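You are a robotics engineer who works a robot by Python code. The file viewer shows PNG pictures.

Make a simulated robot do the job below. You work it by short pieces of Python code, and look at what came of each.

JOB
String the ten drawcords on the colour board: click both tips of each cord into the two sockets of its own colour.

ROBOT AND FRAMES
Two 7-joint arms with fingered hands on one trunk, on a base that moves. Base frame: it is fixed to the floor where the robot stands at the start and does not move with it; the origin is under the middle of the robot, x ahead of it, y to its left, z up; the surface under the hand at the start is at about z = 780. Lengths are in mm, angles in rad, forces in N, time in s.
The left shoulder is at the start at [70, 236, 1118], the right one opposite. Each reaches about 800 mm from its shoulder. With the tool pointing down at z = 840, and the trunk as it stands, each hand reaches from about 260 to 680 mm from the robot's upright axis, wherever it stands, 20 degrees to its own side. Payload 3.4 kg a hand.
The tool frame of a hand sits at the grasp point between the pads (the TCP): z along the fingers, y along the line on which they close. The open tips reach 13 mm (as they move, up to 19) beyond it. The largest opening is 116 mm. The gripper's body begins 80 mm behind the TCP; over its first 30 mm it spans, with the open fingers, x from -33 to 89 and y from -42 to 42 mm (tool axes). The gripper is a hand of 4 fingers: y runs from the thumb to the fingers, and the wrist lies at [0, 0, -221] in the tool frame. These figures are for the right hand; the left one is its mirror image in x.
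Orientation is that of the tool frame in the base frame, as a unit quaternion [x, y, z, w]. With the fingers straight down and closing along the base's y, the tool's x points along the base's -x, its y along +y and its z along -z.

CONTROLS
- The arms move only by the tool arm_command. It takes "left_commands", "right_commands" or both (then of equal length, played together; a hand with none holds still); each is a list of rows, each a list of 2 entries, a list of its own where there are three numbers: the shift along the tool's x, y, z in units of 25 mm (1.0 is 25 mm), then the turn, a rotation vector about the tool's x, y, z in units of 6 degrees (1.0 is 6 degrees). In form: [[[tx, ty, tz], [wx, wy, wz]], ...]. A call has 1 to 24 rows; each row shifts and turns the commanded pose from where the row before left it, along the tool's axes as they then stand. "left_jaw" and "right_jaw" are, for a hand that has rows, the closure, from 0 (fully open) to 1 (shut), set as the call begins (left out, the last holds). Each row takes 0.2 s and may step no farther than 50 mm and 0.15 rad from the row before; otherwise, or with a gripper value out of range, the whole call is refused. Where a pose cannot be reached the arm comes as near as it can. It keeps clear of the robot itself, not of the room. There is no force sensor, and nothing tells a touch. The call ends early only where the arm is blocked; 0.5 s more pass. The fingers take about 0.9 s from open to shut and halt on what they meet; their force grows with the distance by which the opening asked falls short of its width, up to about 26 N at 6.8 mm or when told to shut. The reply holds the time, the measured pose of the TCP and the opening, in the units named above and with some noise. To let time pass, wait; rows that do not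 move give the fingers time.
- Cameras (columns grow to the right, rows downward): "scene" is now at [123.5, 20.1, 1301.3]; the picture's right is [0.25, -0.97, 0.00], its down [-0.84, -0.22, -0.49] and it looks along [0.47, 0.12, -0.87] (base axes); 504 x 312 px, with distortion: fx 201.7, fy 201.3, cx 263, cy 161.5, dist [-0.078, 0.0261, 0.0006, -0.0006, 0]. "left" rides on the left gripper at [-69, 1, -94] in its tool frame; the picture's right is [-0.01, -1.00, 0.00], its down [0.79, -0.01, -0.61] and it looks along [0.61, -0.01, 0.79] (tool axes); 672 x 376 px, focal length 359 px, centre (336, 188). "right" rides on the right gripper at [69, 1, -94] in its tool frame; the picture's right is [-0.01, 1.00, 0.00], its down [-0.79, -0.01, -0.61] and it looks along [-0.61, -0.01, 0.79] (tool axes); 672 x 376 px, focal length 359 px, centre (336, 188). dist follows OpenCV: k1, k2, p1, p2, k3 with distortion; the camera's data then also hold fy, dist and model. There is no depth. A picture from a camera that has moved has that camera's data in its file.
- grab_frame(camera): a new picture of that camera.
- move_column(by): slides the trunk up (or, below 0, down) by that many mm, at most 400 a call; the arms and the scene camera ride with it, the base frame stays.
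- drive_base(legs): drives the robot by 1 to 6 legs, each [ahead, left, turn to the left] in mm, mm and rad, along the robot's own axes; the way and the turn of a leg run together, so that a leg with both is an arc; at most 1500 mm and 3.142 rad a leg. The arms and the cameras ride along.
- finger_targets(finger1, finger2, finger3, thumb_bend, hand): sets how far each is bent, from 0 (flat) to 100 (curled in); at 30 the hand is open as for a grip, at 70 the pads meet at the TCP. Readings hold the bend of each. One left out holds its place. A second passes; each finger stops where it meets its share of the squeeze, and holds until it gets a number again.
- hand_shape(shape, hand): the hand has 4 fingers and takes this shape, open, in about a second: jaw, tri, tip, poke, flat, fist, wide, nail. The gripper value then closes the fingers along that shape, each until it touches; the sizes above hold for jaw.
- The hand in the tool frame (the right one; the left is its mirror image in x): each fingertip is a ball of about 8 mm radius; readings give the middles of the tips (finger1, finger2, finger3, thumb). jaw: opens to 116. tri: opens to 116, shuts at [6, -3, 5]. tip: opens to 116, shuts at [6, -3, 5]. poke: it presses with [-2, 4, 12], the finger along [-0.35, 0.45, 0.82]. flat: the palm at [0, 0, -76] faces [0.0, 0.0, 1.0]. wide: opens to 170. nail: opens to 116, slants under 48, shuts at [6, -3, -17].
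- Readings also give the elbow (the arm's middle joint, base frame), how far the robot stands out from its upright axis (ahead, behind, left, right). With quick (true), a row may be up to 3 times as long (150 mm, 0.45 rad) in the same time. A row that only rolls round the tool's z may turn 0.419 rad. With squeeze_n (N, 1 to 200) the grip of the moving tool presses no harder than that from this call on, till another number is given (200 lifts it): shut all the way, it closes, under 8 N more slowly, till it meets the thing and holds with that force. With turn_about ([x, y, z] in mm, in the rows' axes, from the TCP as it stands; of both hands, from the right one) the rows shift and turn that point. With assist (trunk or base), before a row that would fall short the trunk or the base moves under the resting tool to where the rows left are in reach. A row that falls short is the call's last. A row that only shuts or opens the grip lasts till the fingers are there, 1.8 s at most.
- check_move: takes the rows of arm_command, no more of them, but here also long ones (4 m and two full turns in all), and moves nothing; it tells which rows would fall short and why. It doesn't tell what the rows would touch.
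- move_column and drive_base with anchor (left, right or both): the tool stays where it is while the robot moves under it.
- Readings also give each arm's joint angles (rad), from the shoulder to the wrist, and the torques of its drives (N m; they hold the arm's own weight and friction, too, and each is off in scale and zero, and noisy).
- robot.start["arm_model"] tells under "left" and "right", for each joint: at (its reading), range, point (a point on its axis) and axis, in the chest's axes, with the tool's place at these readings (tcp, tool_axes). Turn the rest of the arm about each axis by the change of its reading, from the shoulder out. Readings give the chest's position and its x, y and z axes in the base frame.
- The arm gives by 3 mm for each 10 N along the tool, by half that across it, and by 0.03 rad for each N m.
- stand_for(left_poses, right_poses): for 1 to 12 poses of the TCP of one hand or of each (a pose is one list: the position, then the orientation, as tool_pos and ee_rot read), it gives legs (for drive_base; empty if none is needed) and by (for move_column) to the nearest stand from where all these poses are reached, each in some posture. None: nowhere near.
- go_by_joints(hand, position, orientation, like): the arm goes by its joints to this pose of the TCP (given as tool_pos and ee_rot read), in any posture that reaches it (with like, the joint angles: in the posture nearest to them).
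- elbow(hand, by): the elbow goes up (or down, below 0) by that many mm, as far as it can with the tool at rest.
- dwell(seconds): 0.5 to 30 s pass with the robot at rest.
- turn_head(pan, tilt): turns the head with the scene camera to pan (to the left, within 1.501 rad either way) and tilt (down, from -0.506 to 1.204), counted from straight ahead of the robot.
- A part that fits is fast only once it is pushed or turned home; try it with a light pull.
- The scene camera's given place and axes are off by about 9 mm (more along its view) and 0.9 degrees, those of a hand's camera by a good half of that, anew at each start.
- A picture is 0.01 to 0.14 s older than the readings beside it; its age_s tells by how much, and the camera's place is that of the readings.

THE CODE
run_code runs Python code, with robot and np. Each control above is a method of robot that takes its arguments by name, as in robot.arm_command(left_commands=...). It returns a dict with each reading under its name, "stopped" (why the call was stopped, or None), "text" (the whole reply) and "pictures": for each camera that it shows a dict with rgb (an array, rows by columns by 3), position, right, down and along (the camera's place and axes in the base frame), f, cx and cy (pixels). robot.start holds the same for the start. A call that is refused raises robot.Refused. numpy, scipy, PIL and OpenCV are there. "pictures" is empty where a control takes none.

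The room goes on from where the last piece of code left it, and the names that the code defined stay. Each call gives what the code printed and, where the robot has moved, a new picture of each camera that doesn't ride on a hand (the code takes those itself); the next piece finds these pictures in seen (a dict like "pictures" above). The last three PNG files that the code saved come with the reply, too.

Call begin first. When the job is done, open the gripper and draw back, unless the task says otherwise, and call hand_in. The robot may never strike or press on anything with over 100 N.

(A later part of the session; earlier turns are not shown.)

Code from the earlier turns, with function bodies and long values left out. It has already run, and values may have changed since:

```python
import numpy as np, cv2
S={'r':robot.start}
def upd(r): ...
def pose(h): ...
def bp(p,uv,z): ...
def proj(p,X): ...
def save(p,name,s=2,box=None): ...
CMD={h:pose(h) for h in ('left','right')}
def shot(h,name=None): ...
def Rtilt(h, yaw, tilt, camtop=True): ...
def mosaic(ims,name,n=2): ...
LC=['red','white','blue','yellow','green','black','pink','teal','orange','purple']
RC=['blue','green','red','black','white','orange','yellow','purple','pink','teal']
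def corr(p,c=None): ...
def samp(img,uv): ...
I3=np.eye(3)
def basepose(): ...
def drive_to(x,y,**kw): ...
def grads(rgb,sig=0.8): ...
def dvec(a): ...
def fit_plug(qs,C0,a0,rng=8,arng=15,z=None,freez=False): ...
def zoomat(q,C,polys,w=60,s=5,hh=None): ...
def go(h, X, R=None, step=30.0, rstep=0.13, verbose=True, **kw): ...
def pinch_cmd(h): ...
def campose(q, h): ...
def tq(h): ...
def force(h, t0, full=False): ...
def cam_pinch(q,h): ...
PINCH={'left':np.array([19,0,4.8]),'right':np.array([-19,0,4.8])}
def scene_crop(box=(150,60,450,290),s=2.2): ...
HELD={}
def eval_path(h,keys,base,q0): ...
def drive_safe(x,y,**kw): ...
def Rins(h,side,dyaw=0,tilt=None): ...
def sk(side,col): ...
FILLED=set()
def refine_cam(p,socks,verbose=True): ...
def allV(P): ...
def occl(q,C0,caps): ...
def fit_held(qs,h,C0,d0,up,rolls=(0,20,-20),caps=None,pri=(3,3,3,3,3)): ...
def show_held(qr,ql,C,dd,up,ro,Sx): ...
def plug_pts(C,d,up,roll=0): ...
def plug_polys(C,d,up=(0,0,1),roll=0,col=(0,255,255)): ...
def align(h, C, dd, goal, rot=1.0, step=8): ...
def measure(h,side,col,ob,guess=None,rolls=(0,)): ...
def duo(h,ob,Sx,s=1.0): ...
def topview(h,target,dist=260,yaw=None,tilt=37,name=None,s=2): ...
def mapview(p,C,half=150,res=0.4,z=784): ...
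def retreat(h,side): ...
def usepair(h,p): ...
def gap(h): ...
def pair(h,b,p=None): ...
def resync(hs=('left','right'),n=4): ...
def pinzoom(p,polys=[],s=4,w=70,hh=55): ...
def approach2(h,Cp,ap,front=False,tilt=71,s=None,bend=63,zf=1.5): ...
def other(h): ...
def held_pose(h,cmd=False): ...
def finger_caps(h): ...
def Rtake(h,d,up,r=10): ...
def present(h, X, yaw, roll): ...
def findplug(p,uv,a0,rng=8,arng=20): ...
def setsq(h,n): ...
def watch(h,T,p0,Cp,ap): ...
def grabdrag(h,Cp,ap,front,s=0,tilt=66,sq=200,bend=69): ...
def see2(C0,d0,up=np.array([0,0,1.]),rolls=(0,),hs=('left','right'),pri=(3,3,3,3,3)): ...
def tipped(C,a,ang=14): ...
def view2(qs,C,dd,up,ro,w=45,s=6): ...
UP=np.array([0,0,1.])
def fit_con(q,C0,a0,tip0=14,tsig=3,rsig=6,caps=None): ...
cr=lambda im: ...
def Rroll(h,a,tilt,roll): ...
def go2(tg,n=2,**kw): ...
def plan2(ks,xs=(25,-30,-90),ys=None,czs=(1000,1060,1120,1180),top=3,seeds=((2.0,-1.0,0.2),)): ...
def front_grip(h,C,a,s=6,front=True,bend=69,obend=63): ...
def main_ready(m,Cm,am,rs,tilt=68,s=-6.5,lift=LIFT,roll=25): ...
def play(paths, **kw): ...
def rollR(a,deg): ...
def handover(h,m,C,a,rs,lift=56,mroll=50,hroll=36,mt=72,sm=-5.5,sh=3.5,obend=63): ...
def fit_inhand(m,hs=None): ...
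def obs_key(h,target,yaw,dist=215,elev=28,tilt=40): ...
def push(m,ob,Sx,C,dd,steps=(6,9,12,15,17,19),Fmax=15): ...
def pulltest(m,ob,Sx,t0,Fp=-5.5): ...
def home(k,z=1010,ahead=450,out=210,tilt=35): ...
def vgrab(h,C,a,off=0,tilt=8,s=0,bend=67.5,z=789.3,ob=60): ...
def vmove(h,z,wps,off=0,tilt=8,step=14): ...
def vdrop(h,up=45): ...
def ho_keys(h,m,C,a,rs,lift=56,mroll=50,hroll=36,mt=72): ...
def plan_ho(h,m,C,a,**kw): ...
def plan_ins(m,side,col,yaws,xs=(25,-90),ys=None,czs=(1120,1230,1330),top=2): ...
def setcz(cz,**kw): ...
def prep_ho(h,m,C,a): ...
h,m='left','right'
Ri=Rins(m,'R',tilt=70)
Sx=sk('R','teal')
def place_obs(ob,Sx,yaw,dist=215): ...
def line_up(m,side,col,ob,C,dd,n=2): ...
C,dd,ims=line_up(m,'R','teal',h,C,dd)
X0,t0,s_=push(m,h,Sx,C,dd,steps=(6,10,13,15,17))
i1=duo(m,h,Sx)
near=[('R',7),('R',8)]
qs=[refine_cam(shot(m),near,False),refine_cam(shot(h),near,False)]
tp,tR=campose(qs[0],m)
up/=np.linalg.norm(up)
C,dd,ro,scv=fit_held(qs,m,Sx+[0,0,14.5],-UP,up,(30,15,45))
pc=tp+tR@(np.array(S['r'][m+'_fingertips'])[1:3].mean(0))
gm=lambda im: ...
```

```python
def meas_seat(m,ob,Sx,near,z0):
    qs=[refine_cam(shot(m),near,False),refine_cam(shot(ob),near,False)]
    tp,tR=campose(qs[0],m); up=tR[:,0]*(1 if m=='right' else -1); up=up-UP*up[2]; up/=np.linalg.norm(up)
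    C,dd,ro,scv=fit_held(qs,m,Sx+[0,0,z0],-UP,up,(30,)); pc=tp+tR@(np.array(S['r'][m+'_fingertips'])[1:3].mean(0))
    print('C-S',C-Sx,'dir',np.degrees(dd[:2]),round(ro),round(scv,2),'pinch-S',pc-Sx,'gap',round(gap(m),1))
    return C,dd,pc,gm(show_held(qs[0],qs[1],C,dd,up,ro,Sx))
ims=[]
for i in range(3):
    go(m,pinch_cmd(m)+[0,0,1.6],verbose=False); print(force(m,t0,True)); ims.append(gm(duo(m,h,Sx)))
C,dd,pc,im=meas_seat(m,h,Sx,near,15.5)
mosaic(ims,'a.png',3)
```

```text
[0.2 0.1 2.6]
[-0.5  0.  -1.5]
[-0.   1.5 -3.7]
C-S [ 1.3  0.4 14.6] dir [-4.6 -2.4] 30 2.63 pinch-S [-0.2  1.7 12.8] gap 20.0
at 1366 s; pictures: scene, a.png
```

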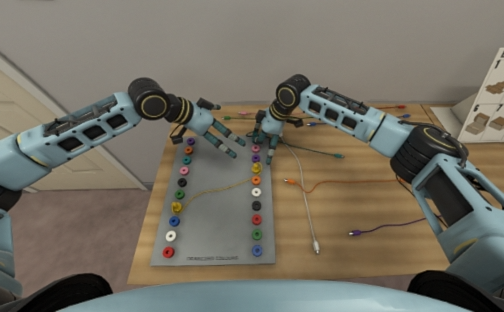

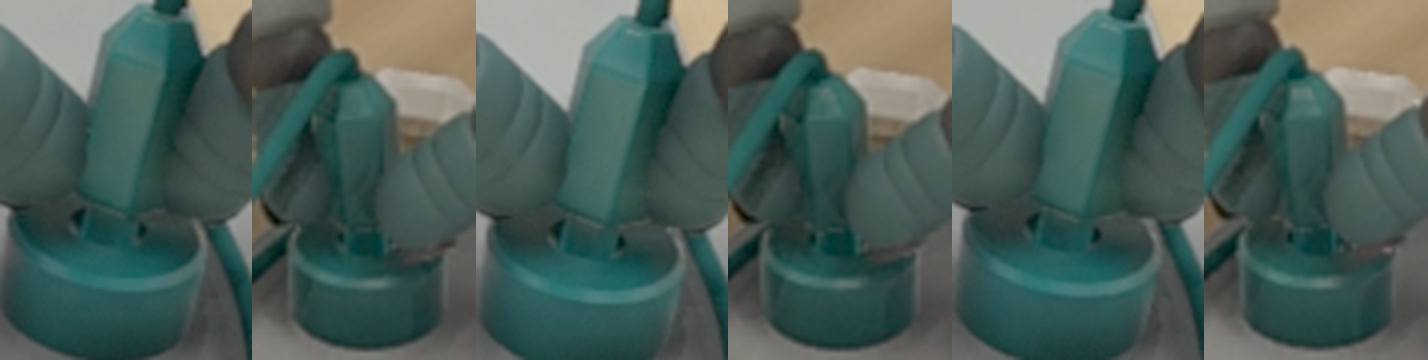

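```python
go(m,pinch_cmd(m)+[0,0,-1.2],verbose=False); pair(m,63)
C,dd,pc,im0=meas_seat(m,h,Sx,near,14.6)
go(m,pinch_cmd(m)+(C-7*dd-pc),Ri,step=6,verbose=False)
C,dd,pc,im1=meas_seat(m,h,Sx,near,14.6)
go(m,pinch_cmd(m)+(C-7*dd-pc)*0.8,verbose=False); t0=tq(m); pair(m,71); print(gap(m),S['r'][m+'_fingertips'][1:3],force(m,t0,True))
X0=pinch_cmd(m); log=[]
for s in (4,7,9.5,11.5,13):
    go(m,X0-[0,0,s],verbose=False,chk=False); F=force(m,t0,True); log.append((s,np.round(F,1).tolist()))
    if F[2]>15: break
print(log); C,dd,pc,im2=meas_seat(m,h,Sx,near,9.5)
mosaic([im1,im2],'a.png')
```

```text
C-S [ 1.2 -0.1 14.4] dir [-3.9 -2.4] 31 2.58 pinch-S [-3.8  2.1 10.9] gap 38.0
C-S [ 1.2  0.  15. ] dir [-2.7 -1.4] 29 2.62 pinch-S [ 1.4 -1.3 22.1] gap 35.6
23.799999999999997 [[-19.6, 11.7, 6.7], [-18.9, -12.1, 6.1]] [ 0.  -0.6  1.7]
[(4, [-0.4, -1.2, 8.8]), (7, [-1.0, -0.8, 8.3]), (9.5, [-1.6, -0.6, 8.9]), (11.5, [-1.7, -1.0, 10.2]), (13, [-1.9, -1.5, 11.6])]
C-S [ 0.3  1.  10.3] dir [-1.1  3.5] 25 2.08 pinch-S [ 1.1  0.9 13.8] gap 22.3
at 1373 s; pictures: scene, a.png
```

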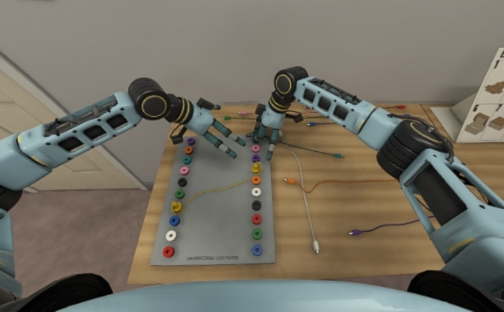

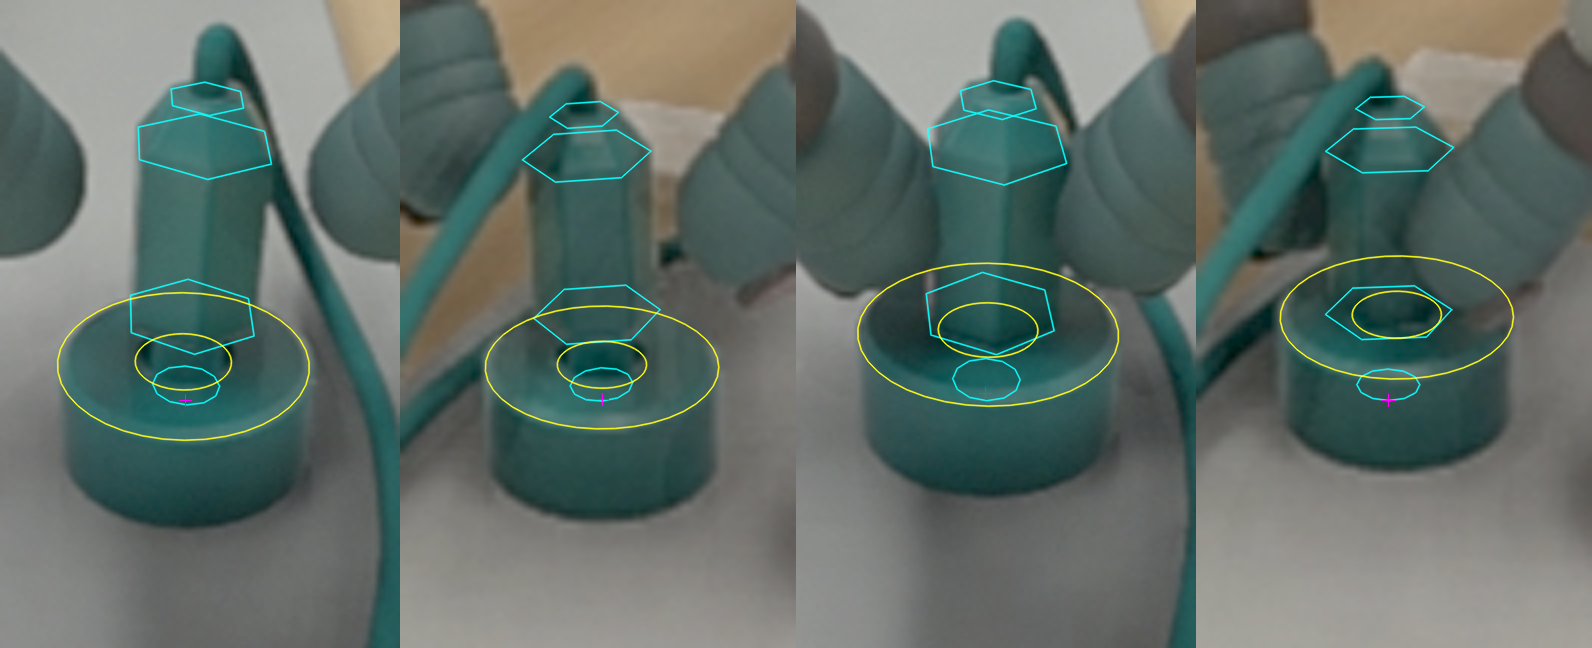

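```python
def obs_crop(ob,Sx,s=7): return gm(zoomat(corr(shot(ob)),Sx+[0,0,10],[],26,s,36)[::-1,::-1])
def seat(m,ob,Sx,pc,Fmax=17):
    off=pinch_cmd(m)-pc     # command minus true pinch, taken unloaded
    go(m,Sx+[0,0,27]+off,step=10,verbose=False); a=obs_crop(ob,Sx); pair(m,70); t0=tq(m); X=pinch_cmd(m); log=[]
    for s in (3,6,8,10,12,13.5):
        go(m,X-[0,0,s],verbose=False,chk=False); F=force(m,t0); log.append((s,round(F,1),round(gap(m),1)))
        if F>Fmax: break
    b=obs_crop(ob,Sx); print('seat',log); go(m,X+[0,0,-2],verbose=False); pair(m,63); c=obs_crop(ob,Sx)
    return [a,b,c]
go(m,pinch_cmd(m)+[0,0,force(m,t0)/2.6],verbose=False); pair(m,63)
C,dd,pc,im0=meas_seat(m,h,Sx,near,9.5)
ims=seat(m,h,Sx,pc); mosaic(ims,'a.png',3)
```

```text
C-S [ 0.3  0.4 11.2] dir [-1.8 -0.1] 30 2.64 pinch-S [ 2.4  1.3 13.8] gap 38.4
right pinch at [582.3 435.  829.5] err [ 1.7 -0.6  9.1] rot [13.6 -6.3 -7. ] q [1.23, 0.26, -1.31, 1.12, 1.46, -1.31, -2.38]
right pinch at [582.9 435.3 828.8] err [ 2.3 -0.3  9.9] rot [13.6 -6.3 -7. ] q [1.23, 0.26, -1.31, 1.12, 1.46, -1.31, -2.38]
seat [(3, 3.0, 17.7), (6, 7.9, 20.3), (8, 10.3, 19.7), (10, 12.5, 19.6), (12, 15.9, 20.9), (13.5, 18.9, 20.5)]
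at 1382 s; pictures: scene, a.png
```

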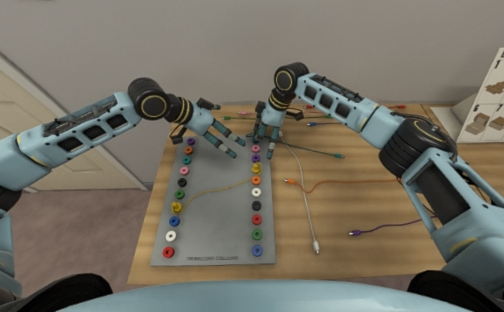

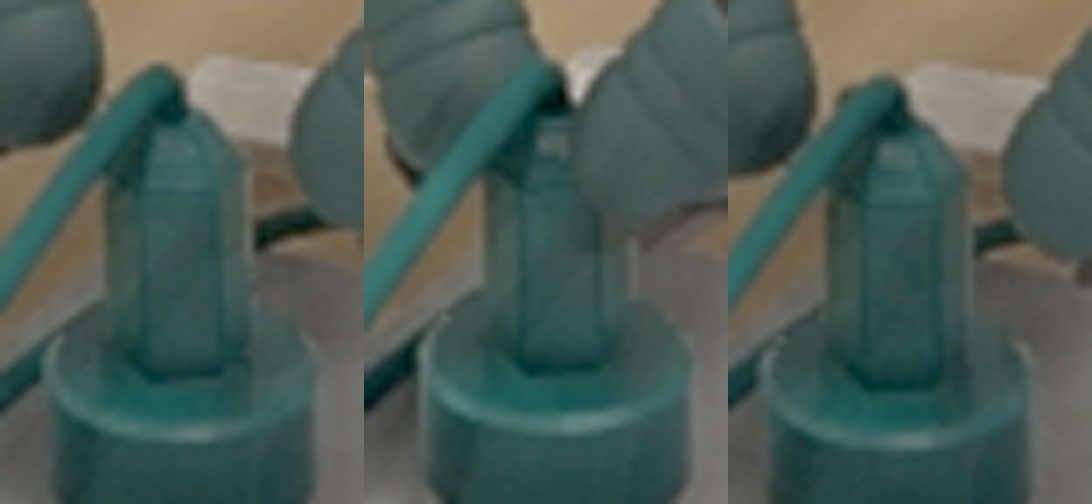

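```python
def seat(m,ob,Sx,pc,Fmax=24,steps=(4,8,11,14,16,18,20)):
    off=pinch_cmd(m)-pc     # command minus true pinch, taken unloaded
    go(m,Sx+[0,0,27]+off,step=10,verbose=False); a=obs_crop(ob,Sx); pair(m,70.5); t0=tq(m); X=pinch_cmd(m); log=[]; R=CMD[m][1]
    for s in steps:
        play({m:[(X-[0,0,s],R)]}); F=force(m,t0); log.append((s,round(F,1),round(gap(m),1)))
        if F>Fmax: break
    b=obs_crop(ob,Sx); print('seat',log); play({m:[(X+[0,0,-1],R)]}); pair(m,63); c=obs_crop(ob,Sx)
    return [a,b,c]
C,dd,pc,im0=meas_seat(m,h,Sx,near,9.5)
ims=seat(m,h,Sx,pc,26); mosaic(ims,'a.png',3)
```

```text
C-S [-0.1  0.2 10.6] dir [0.3 0. ] 31 2.51 pinch-S [-0.2  0.8 23.6] gap 36.1
seat [(4, 5.8, 18.0), (8, 11.0, 18.9), (11, 14.3, 19.4), (14, 18.8, 19.4), (16, 22.0, 19.5), (18, 24.2, 20.2), (20, 27.9, 20.2)]
at 1390 s; pictures: scene, a.png
```

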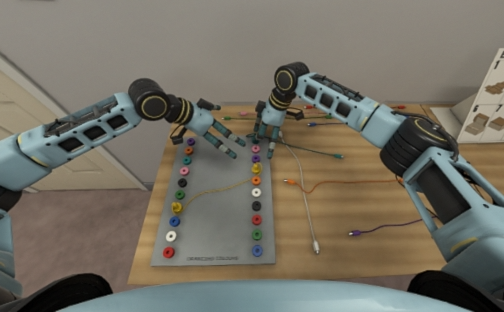

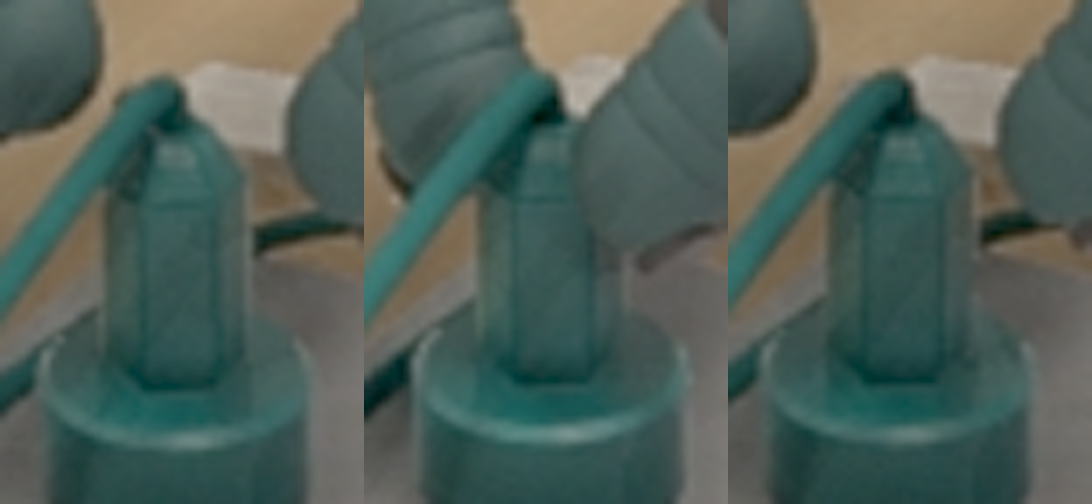

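```python
FILLED.add(('R',9))
def nearsocks(side,col,n=2):
    i=(LC if side=='L' else RC).index(col); L=sorted([(abs(j-i),j) for j in range(10) if (side,j) not in FILLED and j!=i])
    return [(side,j) for dj,j in L if dj<=3][:4]
def true_pinch(m,near):
    p=shot(m); q=refine_cam(p,near,False) if near else corr(p); tp,tR=campose(q,m); return tp+tR@(np.array(S['r'][m+'_fingertips'])[1:3].mean(0))
go(m,pinch_cmd(m)+[0,-8,45],step=12,verbose=False)
Sx=sk('R','yellow'); Xo,Ro=obs_key(h,Sx+[0,0,10],-60); go(h,Xo,Ro,verbose=False)
go(m,Sx+[0,-8,75],Ri,verbose=False); go(m,Sx+[0,0,50],Ri,verbose=False); pair(m,63)
near=nearsocks('R','yellow'); pc=true_pinch(m,near); go(m,pinch_cmd(m)+(Sx+[0,0,33]-pc),step=8,verbose=False); pc=true_pinch(m,near); print(pc-Sx)
ims=seat(m,h,Sx,pc,19); mosaic(ims,'a.png',3)
go(m,pinch_cmd(m)+[0,-8,45],step=12,verbose=False)
```

```text
[-1.1  0.9 32.8]
seat [(4, 4.9, 18.9), (8, 10.5, 18.9), (11, 18.5, 19.3), (14, 21.1, 20.5)]
at 1405 s; pictures: scene, a.png
```

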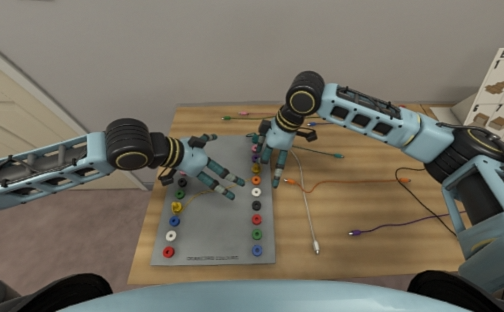

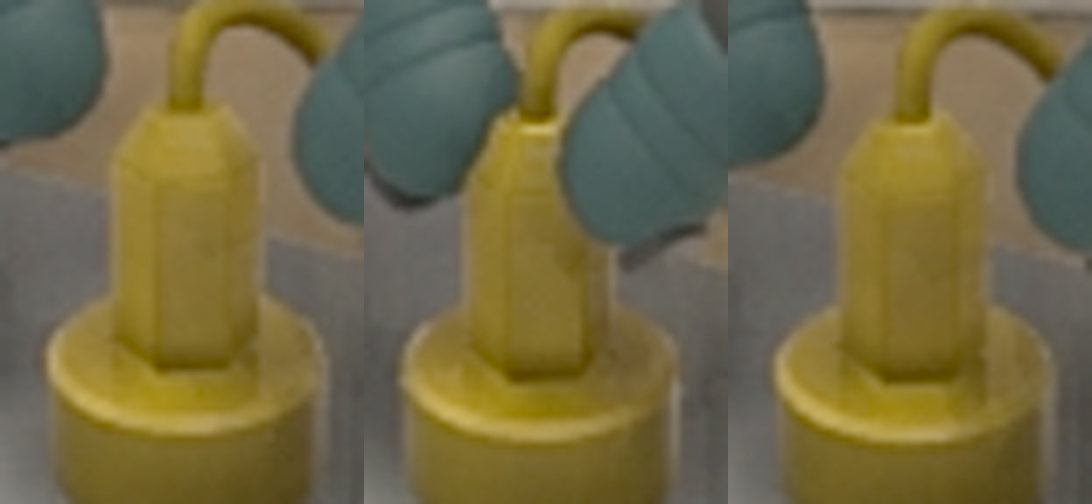

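```python
def rear_fit(q,m,d,u,sm):
    g=grads(q['rgb'],0.9); tp,tR=campose(q,m); pc=tp+tR@PINCH[m]; y=tR[:,1]; C0=pc-sm*d
    P=plug_pts(C0,d,u,30); mid=(P['front']*0.4+P['rear']*0.6); V=np.vstack([mid,P['rear'],P['cone']]); uv=proj(q,V).astype(np.float32)
    H=cv2.convexHull(uv)[:,0].astype(float); E=np.roll(H,-1,0)-H; L=np.linalg.norm(E,axis=1)+1e-9
    cum=np.r_[0,np.cumsum(L)]; s=(np.arange(90)+.5)/90*cum[-1]; i=np.clip(np.searchsorted(cum,s)-1,0,len(L)-1)
    pts=H[i]+E[i]*((s-cum[i])/L[i])[:,None]; n=np.c_[E[i,1],-E[i,0]]/L[i][:,None]
    k=pts[:,1]>proj(q,mid.mean(0))[0,1]+2; pts,n=pts[k],n[k]
    u0=proj(q,C0-9*d)[0]; Jy=proj(q,C0-9*d+y)[0]-u0; Jd=proj(q,C0-8*d)[0]-u0
    oy,od=np.meshgrid(np.arange(-5.5,5.6,.5),np.arange(-4,4.1,.5)); oy=oy.ravel(); od=od.ravel()
    U=(pts[None]+(oy[:,None]*Jy+od[:,None]*Jd)[:,None]).reshape(-1,2); N=np.tile(n,(len(oy),1))
    v=np.sqrt(np.linalg.norm(samp(g[0],U)*N[:,:1]+samp(g[1],U)*N[:,1:],axis=1)).reshape(len(oy),-1).mean(1)
    b=np.argmax(v-0.006*(oy**2+od**2)); T=np.array(S['r'][m+'_fingertips'])[1:3,1].mean()
    return (oy[b]-0.5*T)*y+0.7*od[b]*d,(oy[b],od[b],round(v[b],2),round(T,1)),C0+oy[b]*y+od[b]*d
def handover(h,m,C,a,rs,lift=56,mroll=50,hroll=36,mt=72,sm=-6,sh=3.5,obend=63):
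    d=dvec(np.radians(a))
    go(m,C-60*d+[0,0,lift+25],Rroll(m,a,mt,rs*mroll),verbose=False); pair(m,61)
    X,Rg,zt,Cp,ap=front_grip(h,C,a,sh,obend=obend); pr=shot(h)
    if gap(h)>30.5 or gap(h)<22: print('bad gap'); return [pinzoom(pr,[],3,70,80)]
    d=dvec(np.radians(ap)); Rm=Rroll(m,ap,mt,rs*mroll)
    go(m,Cp+(sm-20)*d+[0,0,lift+20],Rm,step=20,verbose=False); go(m,Cp+(sm-20)*d+[0,0,lift],Rm,step=20,verbose=False); pair(m,62)
    ph=[];pm=[]
    for i in range(3):
        upd(robot.dwell(seconds=0.5)); ph.append(pose(h)[0]+pose(h)[1]@PINCH[h]); pm.append(pose(m)[0]+pose(m)[1]@PINCH[m])
    ph=np.mean(ph,0); pm=np.mean(pm,0)
    q=corr(pr); Cq,aq,scv=fit_plug([q],Cp,ap,3,5); sh_=(cam_pinch(q,h)-Cq)@d
    Xh=np.r_[X[:2],zt+lift]; Rh=rollR(ap,-rs*hroll)@Rg; ph=np.r_[(ph[:2]+X[:2])/2,ph[2]+0.4]
    Xm=pinch_cmd(m)-pm+ph+[0,0,lift]+(sm-sh_)*d-1.8*rollR(ap,-rs*hroll)@UP; u=rollR(ap,rs*mroll)@UP
    W=pinch_cmd(m); fh=[.14,.4,.66,.9,1]; fr=[.12,.34,.56,.78,1]; fm=[0,0,0,.4,1]
    play({h:[(np.r_[X[:2],zt+lift*f],rollR(ap,-rs*hroll*g)@Rg) for f,g in zip(fh,fr)],m:[(W+(Xm-W)*f,Rm) for f in fm]})
    pb=shot(m); qb=corr(pb); dx,info,Cf=rear_fit(qb,m,d,u,sm)
    if np.linalg.norm(dx)>1.0 and gap(h)>21: play({m:[(Xm+dx,Rm)]})
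    pb2=shot(h); pair(m,71); g1=gap(m)
    pair(h,60); go(h,Xh+d*35,verbose=False); pd=shot(m); g2=gap(m)
    print('s helper',round(sh_,1),'fix',info,'gaps',round(g1,1),round(g2,1),S['r'][m+'_fingertips'][1:3])
    HELD[m]=dict(Ct=PINCH[m]+Rm.T@(-(sm+1)*d)+[0,np.array(S['r'][m+'_fingertips'])[1:3,1].mean(),0],dt=Rm.T@d,ut=Rm.T@u,ro=30)
    return [pinzoom(pr,[],2,70,80),pinzoom(pb2,[],2,70,80),pinzoom(pb,plug_polys(Cf,d,u,30)[1:3],2,70,80),pinzoom(pd,[],2,70,80)]
def from_scene(uv,z=787): 
    p=seen['scene']; return bp(p,uv,z)
print(from_scene((338,156)))
retreat(m,'R'); home('left'); home('right')
r_=plan_ho('right','left',[525,100,787],-100)
r2=plan_ins('left','L','teal',(60,75))
```

```text
[510.8 178.1 787. ]
rs 1
  0.44 base(-30,100) cz 1120 {'right': [0.8, 0.5, -1.1, 1.2, 2.3, -0.8, 0.0], 'left': [0.8, 0.5, -0.9, 1.2, 2.3, -1.0, -0.9]}
  0.43 base(-30,160) cz 1120 {'right': [0.8, 0.6, -1.1, 1.2, 2.3, -0.9, -0.0], 'left': [0.8, 0.4, -1.0, 1.2, 2.2, -0.9, -0.9]}
rs -1
  0.25 base(25,100) cz 1060 {'right': [0.8, 0.8, -1.2, 1.7, 2.2, -0.6, 0.3], 'left': [1.1, 0.3, -1.2, 0.7, 2.5, -1.6, 0.8]}
  0.14 base(25,160) cz 1060 {'right': [0.8, 0.9, -1.1, 1.7, 2.3, -0.7, 0.2], 'left': [1.1, 0.1, -1.2, 0.6, 2.4, -1.5, 0.8]}
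yaw 60
  0.51 base(25,420) cz 1120 {'left': [1.2, 1.1, -1.3, 1.7, 1.7, -1.3, -2.6], 'right': [1.4, 0.3, -1.6, 1.9, 1.0, -1.0, -0.9]}
  0.49 base(-90,600) cz 1120 {'left': [1.3, 0.4, -1.4, 1.0, 1.6, -1.3, -2.5], 'right': [1.3, 0.7, -1.4, 1.8, 1.4, -0.9, -1.6]}
yaw 75
  0.51 base(25,420) cz 1120 {'left': [1.2, 1.1, -1.3, 1.7, 1.7, -1.3, -2.6], 'right': [1.4, 0.3, -1.6, 1.7, 1.4, -0.9, -1.5]}
  0.49 base(-90,600) cz 1120 {'left': [1.3, 0.4, -1.4, 1.0, 1.6, -1.3, -2.5], 'right': [1.3, 0.6, -1.3, 1.5, 1.7, -1.0, -2.2]}
at 1420 s; pictures: scene
```

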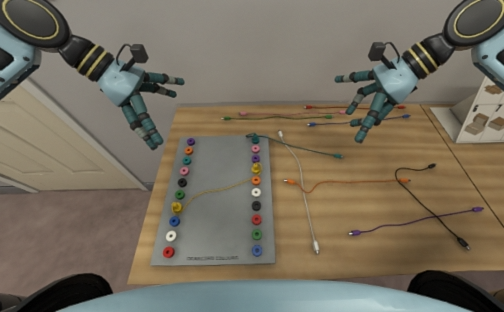

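```python
drive_safe(0,200); resync(); h,m='right','left'
C,a,im=prep_ho(h,m,np.array([515,175,787.3]),-103); save(im,'a.png',1.3)
def margins(h,m,C,a):
    b=(np.array(S['r']['chest position']),I3); out={}
    for rs in (1,-1):
        out[rs]=round(min(eval_path(k,keys,b,np.array(S['r'][k+'_joint angles']))[0] for k,keys in ho_keys(h,m,C,a,rs).items()),2)
    return out
print(margins(h,m,C,a))
```

```text
base [-1.5, 197.4, 0.001] cmd-meas [array([-0.3,  2.5,  1.6]), array([-2. , -0. , -0.7])]
prep [522.6 161.5 787.3] -106.5 3.55
{1: np.float64(0.46), -1: -9}
at 1431 s; pictures: scene, a.png
```

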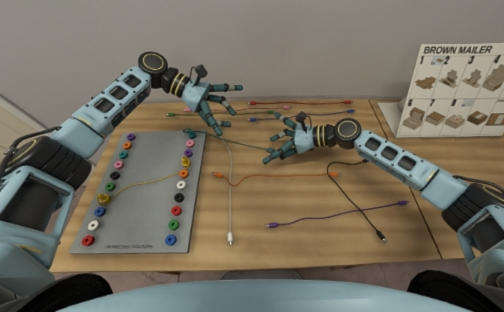

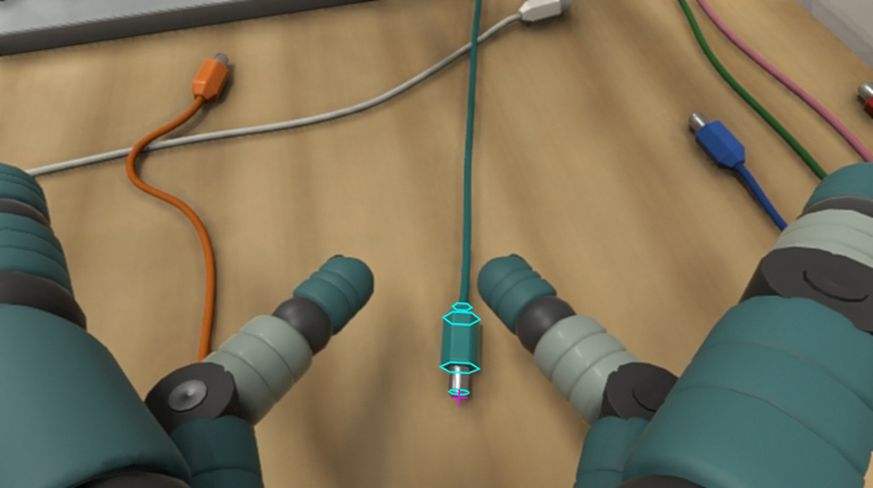

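```python
ims=handover(h,m,C,a,1); mosaic(ims,'a.png',4)
```

```text
touch at 785.0 F 4.3 plug [522.4 161.1 787.3] -107.6 s 5.0 lat 1.2 dz 1.0 score 3.37
zt 786.4 z 782.7 F 10.6 gap 25.2
s helper 4.8 fix (np.float64(1.5), np.float64(0.5), np.float64(3.42), np.float64(0.2)) gaps 23.2 23.2 [[18.9, 11.3, 5.7], [19.3, -11.9, 5.8]]
at 1458 s; pictures: scene, a.png
```

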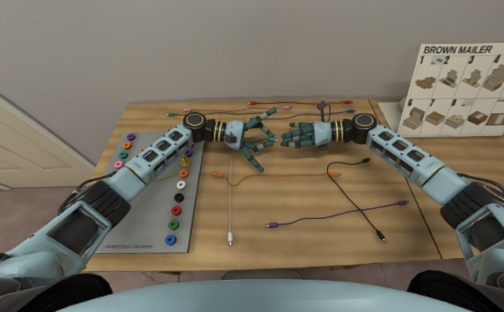

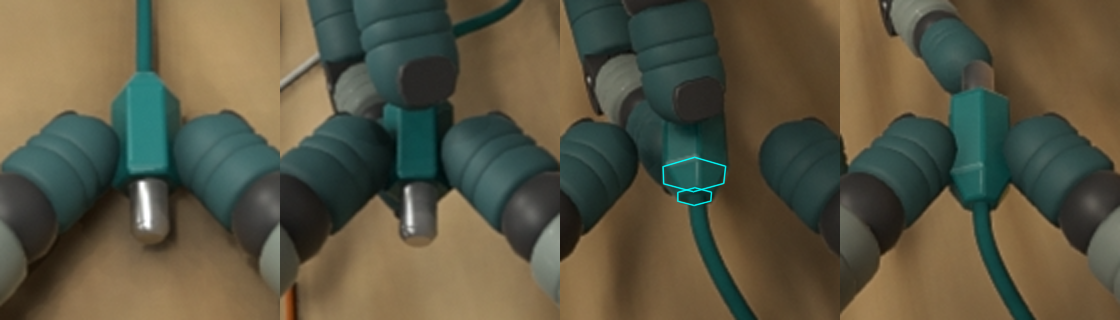

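```python
def carry2(col,stand,apex_x=None,zap=1120,yaw=70):
    m,h='left','right'; A=sk('R',col); Sx=sk('L',col)
    go(h,pinch_cmd(h)+[0,-50,70],Rtilt(h,90,55),verbose=False); home(h,980,440,270)
    P=pinch_cmd(m); ax=apex_x or float(np.clip(A[0],390,560))
    go(m,[P[0]*.8+ax*.2,P[1]+45,905],Rtilt(m,-90,55),verbose=False); go(m,[P[0]*.3+ax*.7,max(P[1]+80,310),965],Rtilt(m,-90,12),verbose=False)
    by=1230-S['r']['chest position'][2]
    if by>100: go(m,[ax,370,975],verbose=False)
    setcz(1230); resync()
    go(m,[ax,A[1],zap],Rtilt(m,-90,8),verbose=False)
    go(m,[ax,A[1],zap],Rtilt(m,0,8),verbose=False); go(m,[ax,A[1]+15,zap-5],Rtilt(m,90,8),verbose=False)
    im=scene_crop((100,0,420,290),1.3)
    if stand[0]<-80:
        drive_to(stand[0],400,anchor=m); go(m,[(ax+Sx[0])/2-20,520,zap-40],verbose=False)
    drive_to(stand[0],stand[1],anchor=m); resync()
    Ri=Rins(m,'L',tilt=70)
    go(m,(Sx*.75+A*.25)+[0,0,150],Ri,verbose=False); setcz(stand[2],anchor=m); resync()
    go(m,Sx+[0,-25,62],Ri,verbose=False); go(m,Sx+[0,12,52],Ri,verbose=False); go(m,Sx+[0,0,45],Ri,verbose=False)
    place_obs(h,Sx,yaw); print('gap',round(gap(m),1))
    return im
def first_look(m,side,col,ob):
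    Sx=sk(side,col); C,dd,ro,up,qs=measure(m,side,col,ob); i0=np.hstack([qs[0]['rgb'][::-1,::-1],qs[1]['rgb'][::-1,::-1]])
    C,dd,ims=line_up(m,side,col,ob,C,dd,2)
    top=cv2.resize(gm(ims[1]),None,fx=.58,fy=.58,interpolation=cv2.INTER_AREA)
    a=np.zeros((376,top.shape[1],3),np.uint8); a[:min(376,top.shape[0])]=top[:376]
    return C,dd,np.hstack([i0[:,136:536],i0[:,672+136:672+536],a])
im=carry2('teal',(25,418,1170)); Sx=sk('L','teal')
C,dd,im2=first_look(m,'L','teal',h); save(im2,'a.png',1); save(im,'b.png',1)
```

```text
chest [2.9, 195.9, 1229.6] [array([-1.1, -2.7,  0.3]), array([-0.4, -1. ,  1.4])]
base [25.3, 410.8, -0.003] cmd-meas [array([ 0.5,  5. , -2.3]), array([-0. , -4.8,  0.2])]
chest [29.0, 415.1, 1172.7] [array([-0.1, -1.1, -2.3]), array([-0.3, -0.1, -0.6])]
gap 23.2
C-pinch [-0.5 -1.3 -4.4] dir [ 0.2 -2. ] roll 36 tip-hole [ 1.7 -2.9 19.4] 3.42 gap 23.2
C-pinch [-0.7 -0.8 -4.2] dir [0.  0.4] roll 29 tip-hole [ 0.  -0.1  9. ] 3.08 gap 23.2
C-pinch [-0.5 -0.6 -4.4] dir [-0.5 -0.9] roll 28 tip-hole [-0.3 -0.8  2.7] 2.84 gap 23.2
at 1512 s; pictures: scene, a.png, b.png
```

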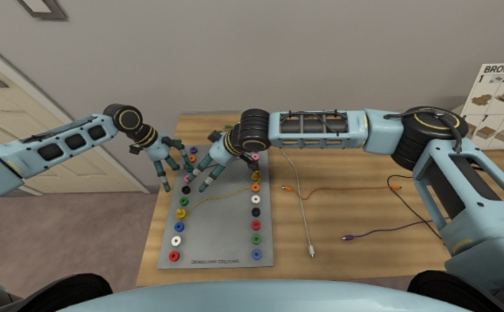

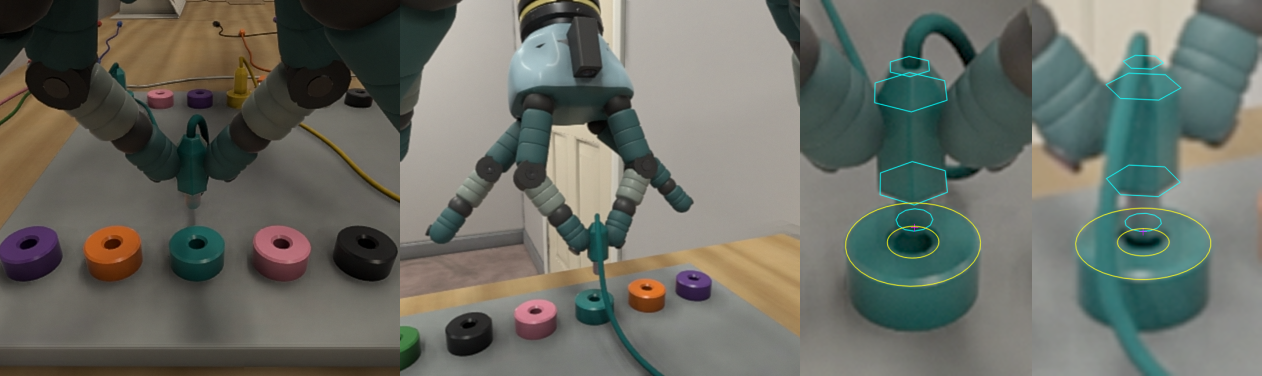

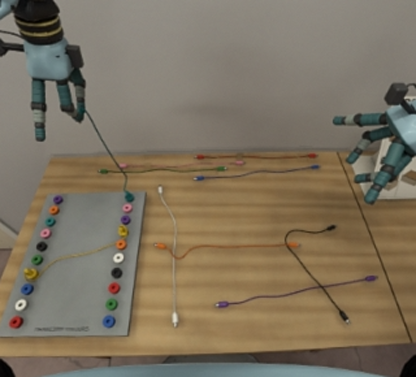

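```python
def seat(m,ob,Sx,pc,Fmax=21,hgt=9.5,top=None):
    off=pinch_cmd(m)-pc; T=Sx+[0,0,hgt+17.5] 
    if top is not None: T[:2]=top[:2]
    X=pinch_cmd(m); go(m,[X[0]*.3+(T+off)[0]*.7,X[1],(T+off)[2]-4],step=10,verbose=False)
    go(m,T+off,step=10,verbose=False); a=obs_crop(ob,Sx,5); pair(m,70.5); t0=tq(m); X=pinch_cmd(m); log=[]; R=CMD[m][1]
    for s in (4,8,11,14,16,18,20,22,24,26):
        if s>hgt+11: break
        play({m:[(X-[0,0,s],R)]}); F=force(m,t0); log.append((s,round(F,1),round(gap(m),1)))
        if F>Fmax or gap(m)<15 and s>=8 or gap(m)>23.5: break
    b=obs_crop(ob,Sx,5); print('seat',log); play({m:[(X+[0,0,-1-(hgt-9.5)],R)]}); pair(m,63); c=obs_crop(ob,Sx,5)
    return [a,b,c]
def finish(m,side,col,ob,C,dd):
    Sx=sk(side,col); X0,t0,s_=push(m,ob,Sx,C,dd,steps=(6,10,13,15)); i0=obs_crop(ob,Sx,5); F=force(m,t0)
    if F<5: print('little resistance'); return [i0]
    go(m,pinch_cmd(m)+[0,0,F/2.2],verbose=False); pair(m,63)
    near=nearsocks(side,col); best=None
    qs=[refine_cam(shot(k),near,False) if near else corr(shot(k)) for k in (m,ob)]
    tp,tR=campose(qs[0],m); up=tR[:,0]*(1 if m=='right' else -1); up=up-UP*up[2]; up/=np.linalg.norm(up)
    for z0 in (10.5,13.5):
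        r=fit_held(qs,m,Sx+[0,0,z0],-UP,up,(30,),pri=(1,1,3,1.5,1.5))
        if best is None or r[3]>best[3]: best=r
    C2,d2,ro,scv=best; pc=tp+tR@(np.array(S['r'][m+'_fingertips'])[1:3].mean(0))
    print('after push C-S',C2-Sx,'dir',np.degrees(d2[:2]),round(scv,2),'pinch-S',pc-Sx)
    hgt=float(np.clip(C2[2]-Sx[2]-0.7,9.5,16))
    go(m,pinch_cmd(m),Rins(m,side,tilt=70),verbose=False)
    ims=seat(m,ob,Sx,pc,21,hgt,Sx+np.clip(C2-12*d2-Sx,-1.5,1.5)*0.5)
    FILLED.add((side,(LC if side=='L' else RC).index(col)))
    go(m,pinch_cmd(m)+[0,6 if side=='L' else -6,40],step=12,verbose=False)
    return [i0]+ims
ims=finish(m,'L','teal',h,C,dd); mosaic(ims,'a.png',4)
```

```text
[(6, [-0.8, 0.9, 5.3]), (10, [-1.0, 1.0, 9.7]), (13, [-1.3, 0.6, 8.2]), (15, [-1.0, 0.6, 9.0])] gap 23.2
after push C-S [ 0.2  0.4 11. ] dir [ 0.6 -3.3] 2.77 pinch-S [ 0.2  1.  14.3]
seat [(4, 7.0, 17.6), (8, 12.5, 17.9), (11, 17.8, 17.4), (14, 22.6, 17.8)]
at 1526 s; pictures: scene, a.png
```

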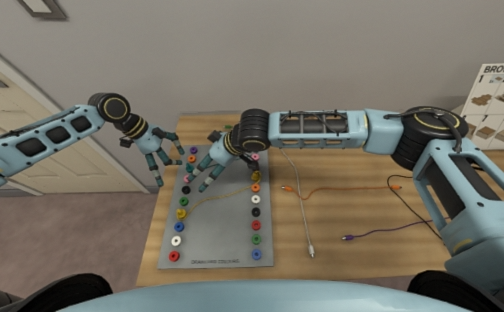

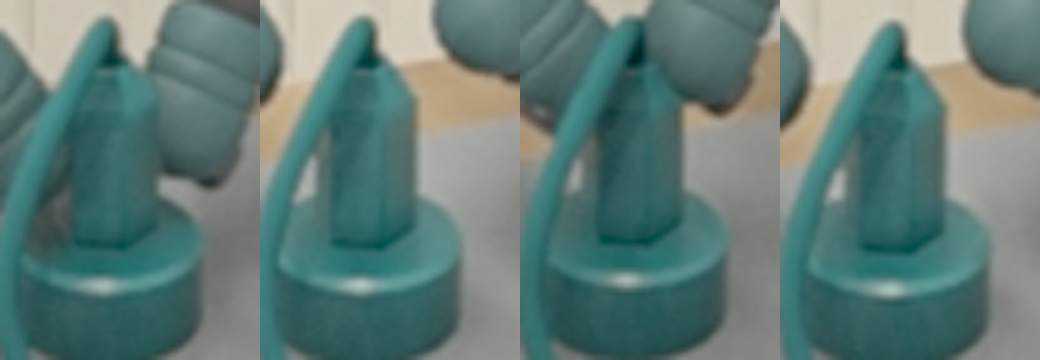

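```python
retreat(m,'L'); home('right'); home('left')
drive_safe(0,130); setcz(1120); resync(); h='right'
X,a,pa=vgrab(h,np.array([428,-32,787.3]),-92,off=180,tilt=10,s=3)
pb=vmove(h,X[2]+0.5,[(418,-100,-95),(415,-205,-90)],off=180,tilt=10); print(gap(h)); pd=vdrop(h); home(h)
mosaic([pa['rgb'],pd['rgb']],'a.png')
```

```text
base [3.4, 136.6, -0.004] cmd-meas [array([3.1, 8.4, 0. ]), array([ 0.5,  6.9, -0.3])]
chest [5.0, 133.6, 1119.7] [array([ 2.8,  9. , -0.2]), array([0.1, 5.7, 0.2])]
vgrab [428.6 -31.5 787.3] -93.1 3.63 gap 26.2 z 789.0
31.7
at 1564 s; pictures: scene, a.png
```

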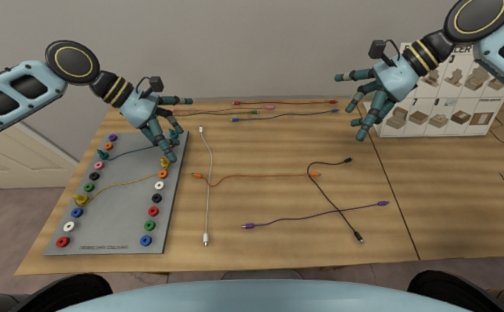

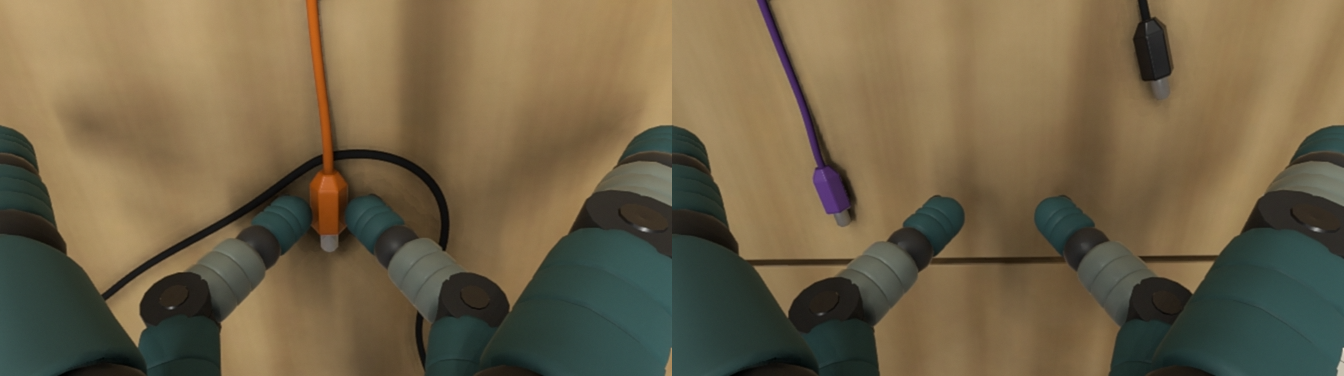

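```python
X,a,pa=vgrab(h,np.array([428,-35,787.3]),-92,off=180,tilt=10,s=2,z=790.5,bend=68.5)
pb=vmove(h,X[2],[(X[0]-3,X[1]-25,-95)],off=180,tilt=10); print(gap(h))
if 22<gap(h)<28:
    pb=vmove(h,X[2],[(418,-100,-95),(415,-205,-90)],off=180,tilt=10); print(gap(h)); pd=vdrop(h); home(h)
mosaic([pinzoom(x,[],2,110,90) for x in (pa,pb,pd)],'a.png',3)
```

```text
vgrab [429.1 -31.  787.3] -92.4 3.57 gap 22.6 z 790.5
22.8
23.700000000000003
at 1580 s; pictures: scene, a.png
```

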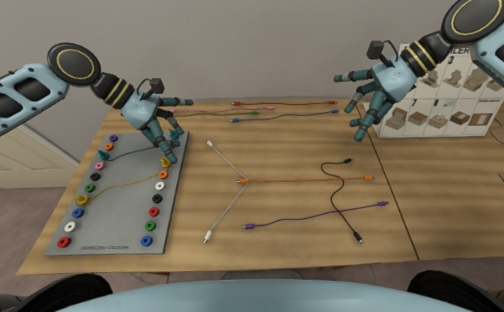

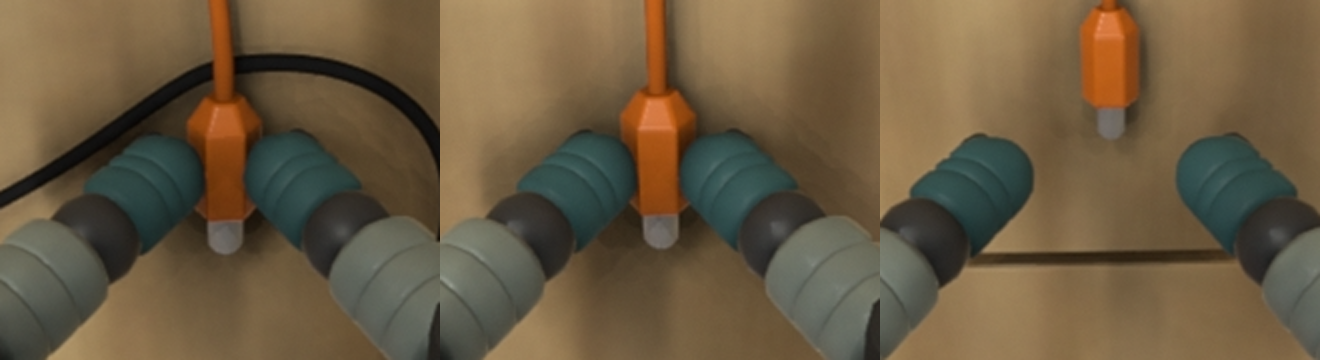

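```python
pair('left',20); p2=topview('left',[425,215,785],270,-90,37); save(mapview(p2,[425,215],200,0.5),'a.png',1)
```

```text
at 1583 s; pictures: scene, a.png
```

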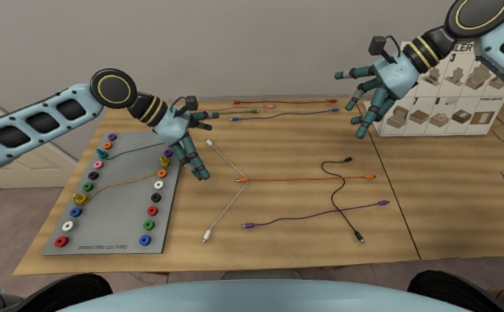

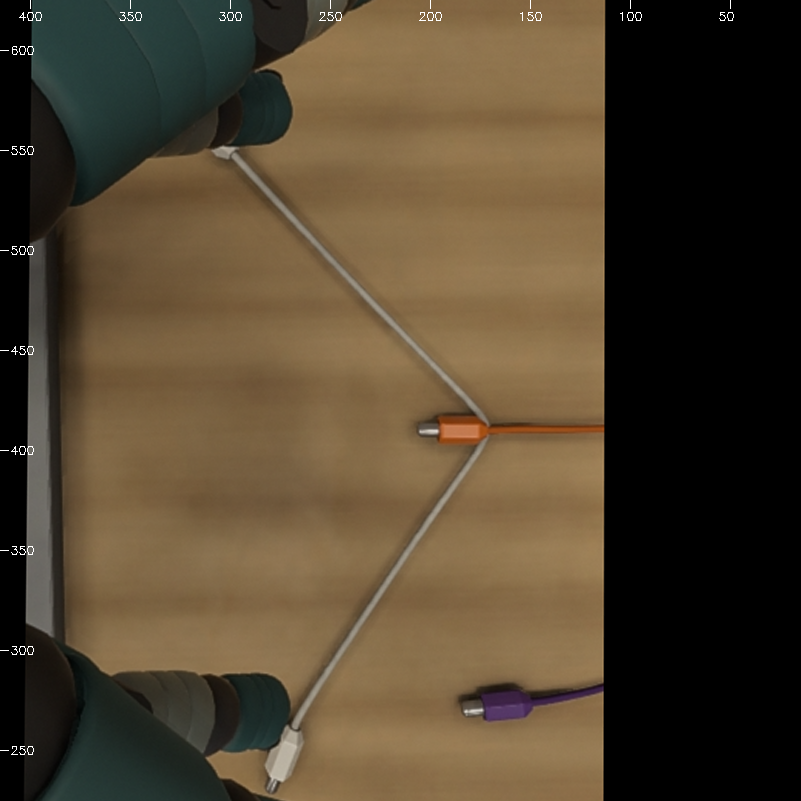

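```python
def front_grip(h,C,a,s=6,front=True,bend=69,obend=63):
    sl=OPT.get('s_land',s)
    X,Rg,t0,Cp,ap,p=approach2(h,C,a,front,71,s=sl,zf=3,bend=obend)
    zt=X[2]+force(h,t0)/3; d=dvec(np.radians(ap))
    if sl!=s:
        z=X[2]; X[2]=zt+0.3; go(h,X,Rg,verbose=False); X=X+(s-2-sl)*d; go(h,X,Rg,step=4,verbose=False)
        q=corr(shot(h)); Cp,ap,scv=fit_plug([q],Cp,ap,3,5); d=dvec(np.radians(ap)); X=X+(Cp+s*d-cam_pinch(q,h))*[1,1,0]; go(h,X,Rg,verbose=False); X[2]=z; go(h,X,Rg,verbose=False)
    pair(h,66)
    for i in range(3):
        F=force(h,t0)
        if F>8.5: break
        X[2]-=min(2.5,(11-F)/3); go(h,X,Rg,verbose=False)
    pair(h,67); pair(h,bend); print('zt',round(zt,1),'z',round(X[2],1),'F',round(force(h,t0),1),'gap',round(gap(h),1))
    return X,Rg,zt,Cp,ap
OPT={}
def best_ho(h,m,C,a,**kw):
    import io,contextlib
    with contextlib.redirect_stdout(io.StringIO()): r=plan_ho(h,m,C,a,**kw)
    b=basepose(); cz=S['r']['chest position'][2]
    L=[(o[0]-0.0002*np.hypot(o[1]-b[0],o[2]-b[1])-0.0003*abs(o[3]-cz),rs,o) for rs in r for o in r[rs]]
    sc_,rs,o=max(L,key=lambda t:t[0]); print('best',round(o[0],2),'rs',rs,o[1:4]); return rs,o[1:4]
home('left'); h,m='left','right'; Ct=np.array([410,186,787.3])
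rs,st=best_ho(h,m,Ct,90); drive_safe(st[0],st[1]); setcz(st[2]); resync()
C,a,im=prep_ho(h,m,Ct,90); print(margins(h,m,C,a))
OPT['s_land']=16
ims=handover(h,m,C,a,rs); OPT.clear(); mosaic(ims,'a.png',4)
r2=plan_ins('right','R','orange',(-60,-75),top=1)
```

```text
best 0.45 rs 1 (-30, 120, 1120)
base [-32.4, 119.4, -0.002] cmd-meas [array([-0.8, -3.1, -1.6]), array([-4.2, -2.5, -1.7])]
prep [411.2 188.2 787.3] 90.2 3.42
{1: np.float64(0.42), -1: np.float64(0.34)}
touch at 785.0 F 8.6 plug [411.  190.  787.3] 89.5 s 14.2 lat 0.4 dz -1.9 score 3.25
zt 787.9 z 783.7 F 12.5 gap 24.5
s helper 5.1 fix (np.float64(-1.0), np.float64(1.0), np.float64(3.94), np.float64(-0.1)) gaps 23.2 23.2 [[-19.6, 11.6, 5.7], [-19.5, -11.6, 6.1]]
yaw -60
  0.72 base(-90,500) cz 1120 {'right': [1.3, 0.6, -1.5, 1.5, 1.6, -1.2, -2.4], 'left': [1.3, 0.8, -1.5, 2.0, 1.3, -0.9, -1.3]}
yaw -75
  0.81 base(25,420) cz 1330 {'right': [1.0, 0.4, -1.8, 1.4, 1.2, -0.8, -2.1], 'left': [0.8, 1.0, -1.6, 1.9, 1.3, -0.5, -2.1]}
at 1625 s; pictures: scene, a.png
```

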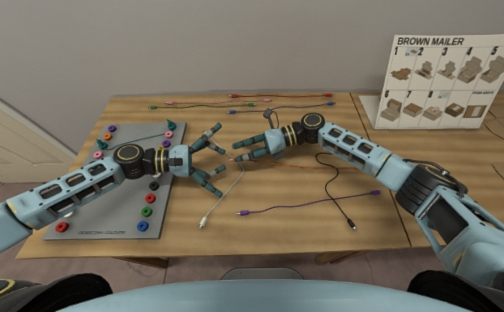

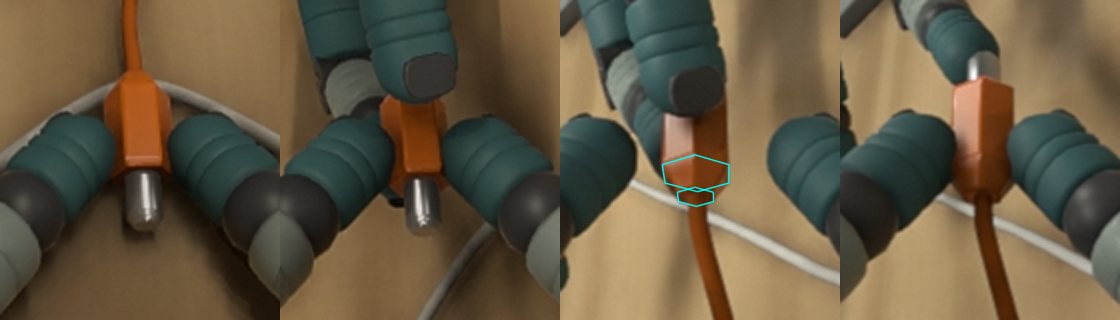

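```python
def carry1(col,trail,land,stand,yaw=-65,peel=True):
    m,h='right','left'; Sx=sk('R',col)
    go(h,pinch_cmd(h)+[0,30,80],Rtilt(h,-90,55),verbose=False); home(h,1010,450,260)
    P=pinch_cmd(m); im=None
    go(m,P+[0,-40,80],Rtilt(m,90,62),verbose=False)
    if peel:
        T=np.array([trail[0],trail[1]+25,0.]); go(m,(P+T)*[.5,.5,0]+[0,0,1040],verbose=False); go(m,T+[0,0,1150],Rtilt(m,90,55),step=22,verbose=False)
        go(m,T+[0,-12,1212],step=9,verbose=False); im=scene_crop((120,0,504,290),1.2)
        go(m,[land[0],land[1],1207],step=12,verbose=False); go(m,[land[0],land[1]+4,1172],step=8,verbose=False); go(m,[land[0],land[1]+40,1140],step=12,verbose=False)
    u=Sx[:2]-land; u/=np.linalg.norm(u); Q=np.array(land)+u*150
    go(m,[Q[0],Q[1],1000],Rtilt(m,90,20),verbose=False); Ri=Rins(m,'R',tilt=70); go(m,[Q[0],Q[1],975],Ri,verbose=False)
    b=basepose(); ride=np.array([stand[0]-b[0],stand[1]-b[1]])
    # keep the hand about where it is while the base moves under it
    if stand[0]<-80:
        drive_to(stand[0],min(400,stand[1]),anchor=m)
    drive_to(stand[0],stand[1],anchor=m); resync(); setcz(stand[2],anchor=m); resync()
    go(m,Sx+[8,-50,85],Ri,verbose=False); go(m,Sx+[19,0,58],Ri,verbose=False); go(m,Sx+[19,34,52],step=15,verbose=False); go(m,Sx+[17,4,47],step=12,verbose=False); go(m,Sx+[0,0,44],step=12,verbose=False)
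    place_obs(h,Sx,yaw); print('gap',round(gap(m),1))
    return im
im=carry1('orange',(415,-205),np.array([475,80]),(0,410,1200),yaw=-75)
C,dd,im2=first_look(m,'R','orange',h); save(im2,'a.png',1); save(im,'b.png',1)
```

```text
base [2.5, 408.4, -0.006] cmd-meas [array([ 0.9, -1.1, -1.6]), array([ 1.2,  5.7, -0.9])]
chest [3.9, 407.4, 1202.0] [array([-0.5,  1. , -0.5]), array([-1.3,  0.1,  1.2])]
gap 23.0
C-pinch [-0.   0.7 -5.8] dir [-0.9  5.3] roll 31 tip-hole [ 0.1  5.8 18.1] 3.32 gap 23.0
C-pinch [-0.2  0.4 -5.9] dir [0.6 2.1] roll 30 tip-hole [ 0.4 -0.   8.6] 2.83 gap 23.0
C-pinch [-0.2  0.1 -5.8] dir [ 1.3 -1.1] roll 29 tip-hole [-0.8 -1.2  3.4] 2.66 gap 23.0
at 1684 s; pictures: scene, a.png, b.png
```

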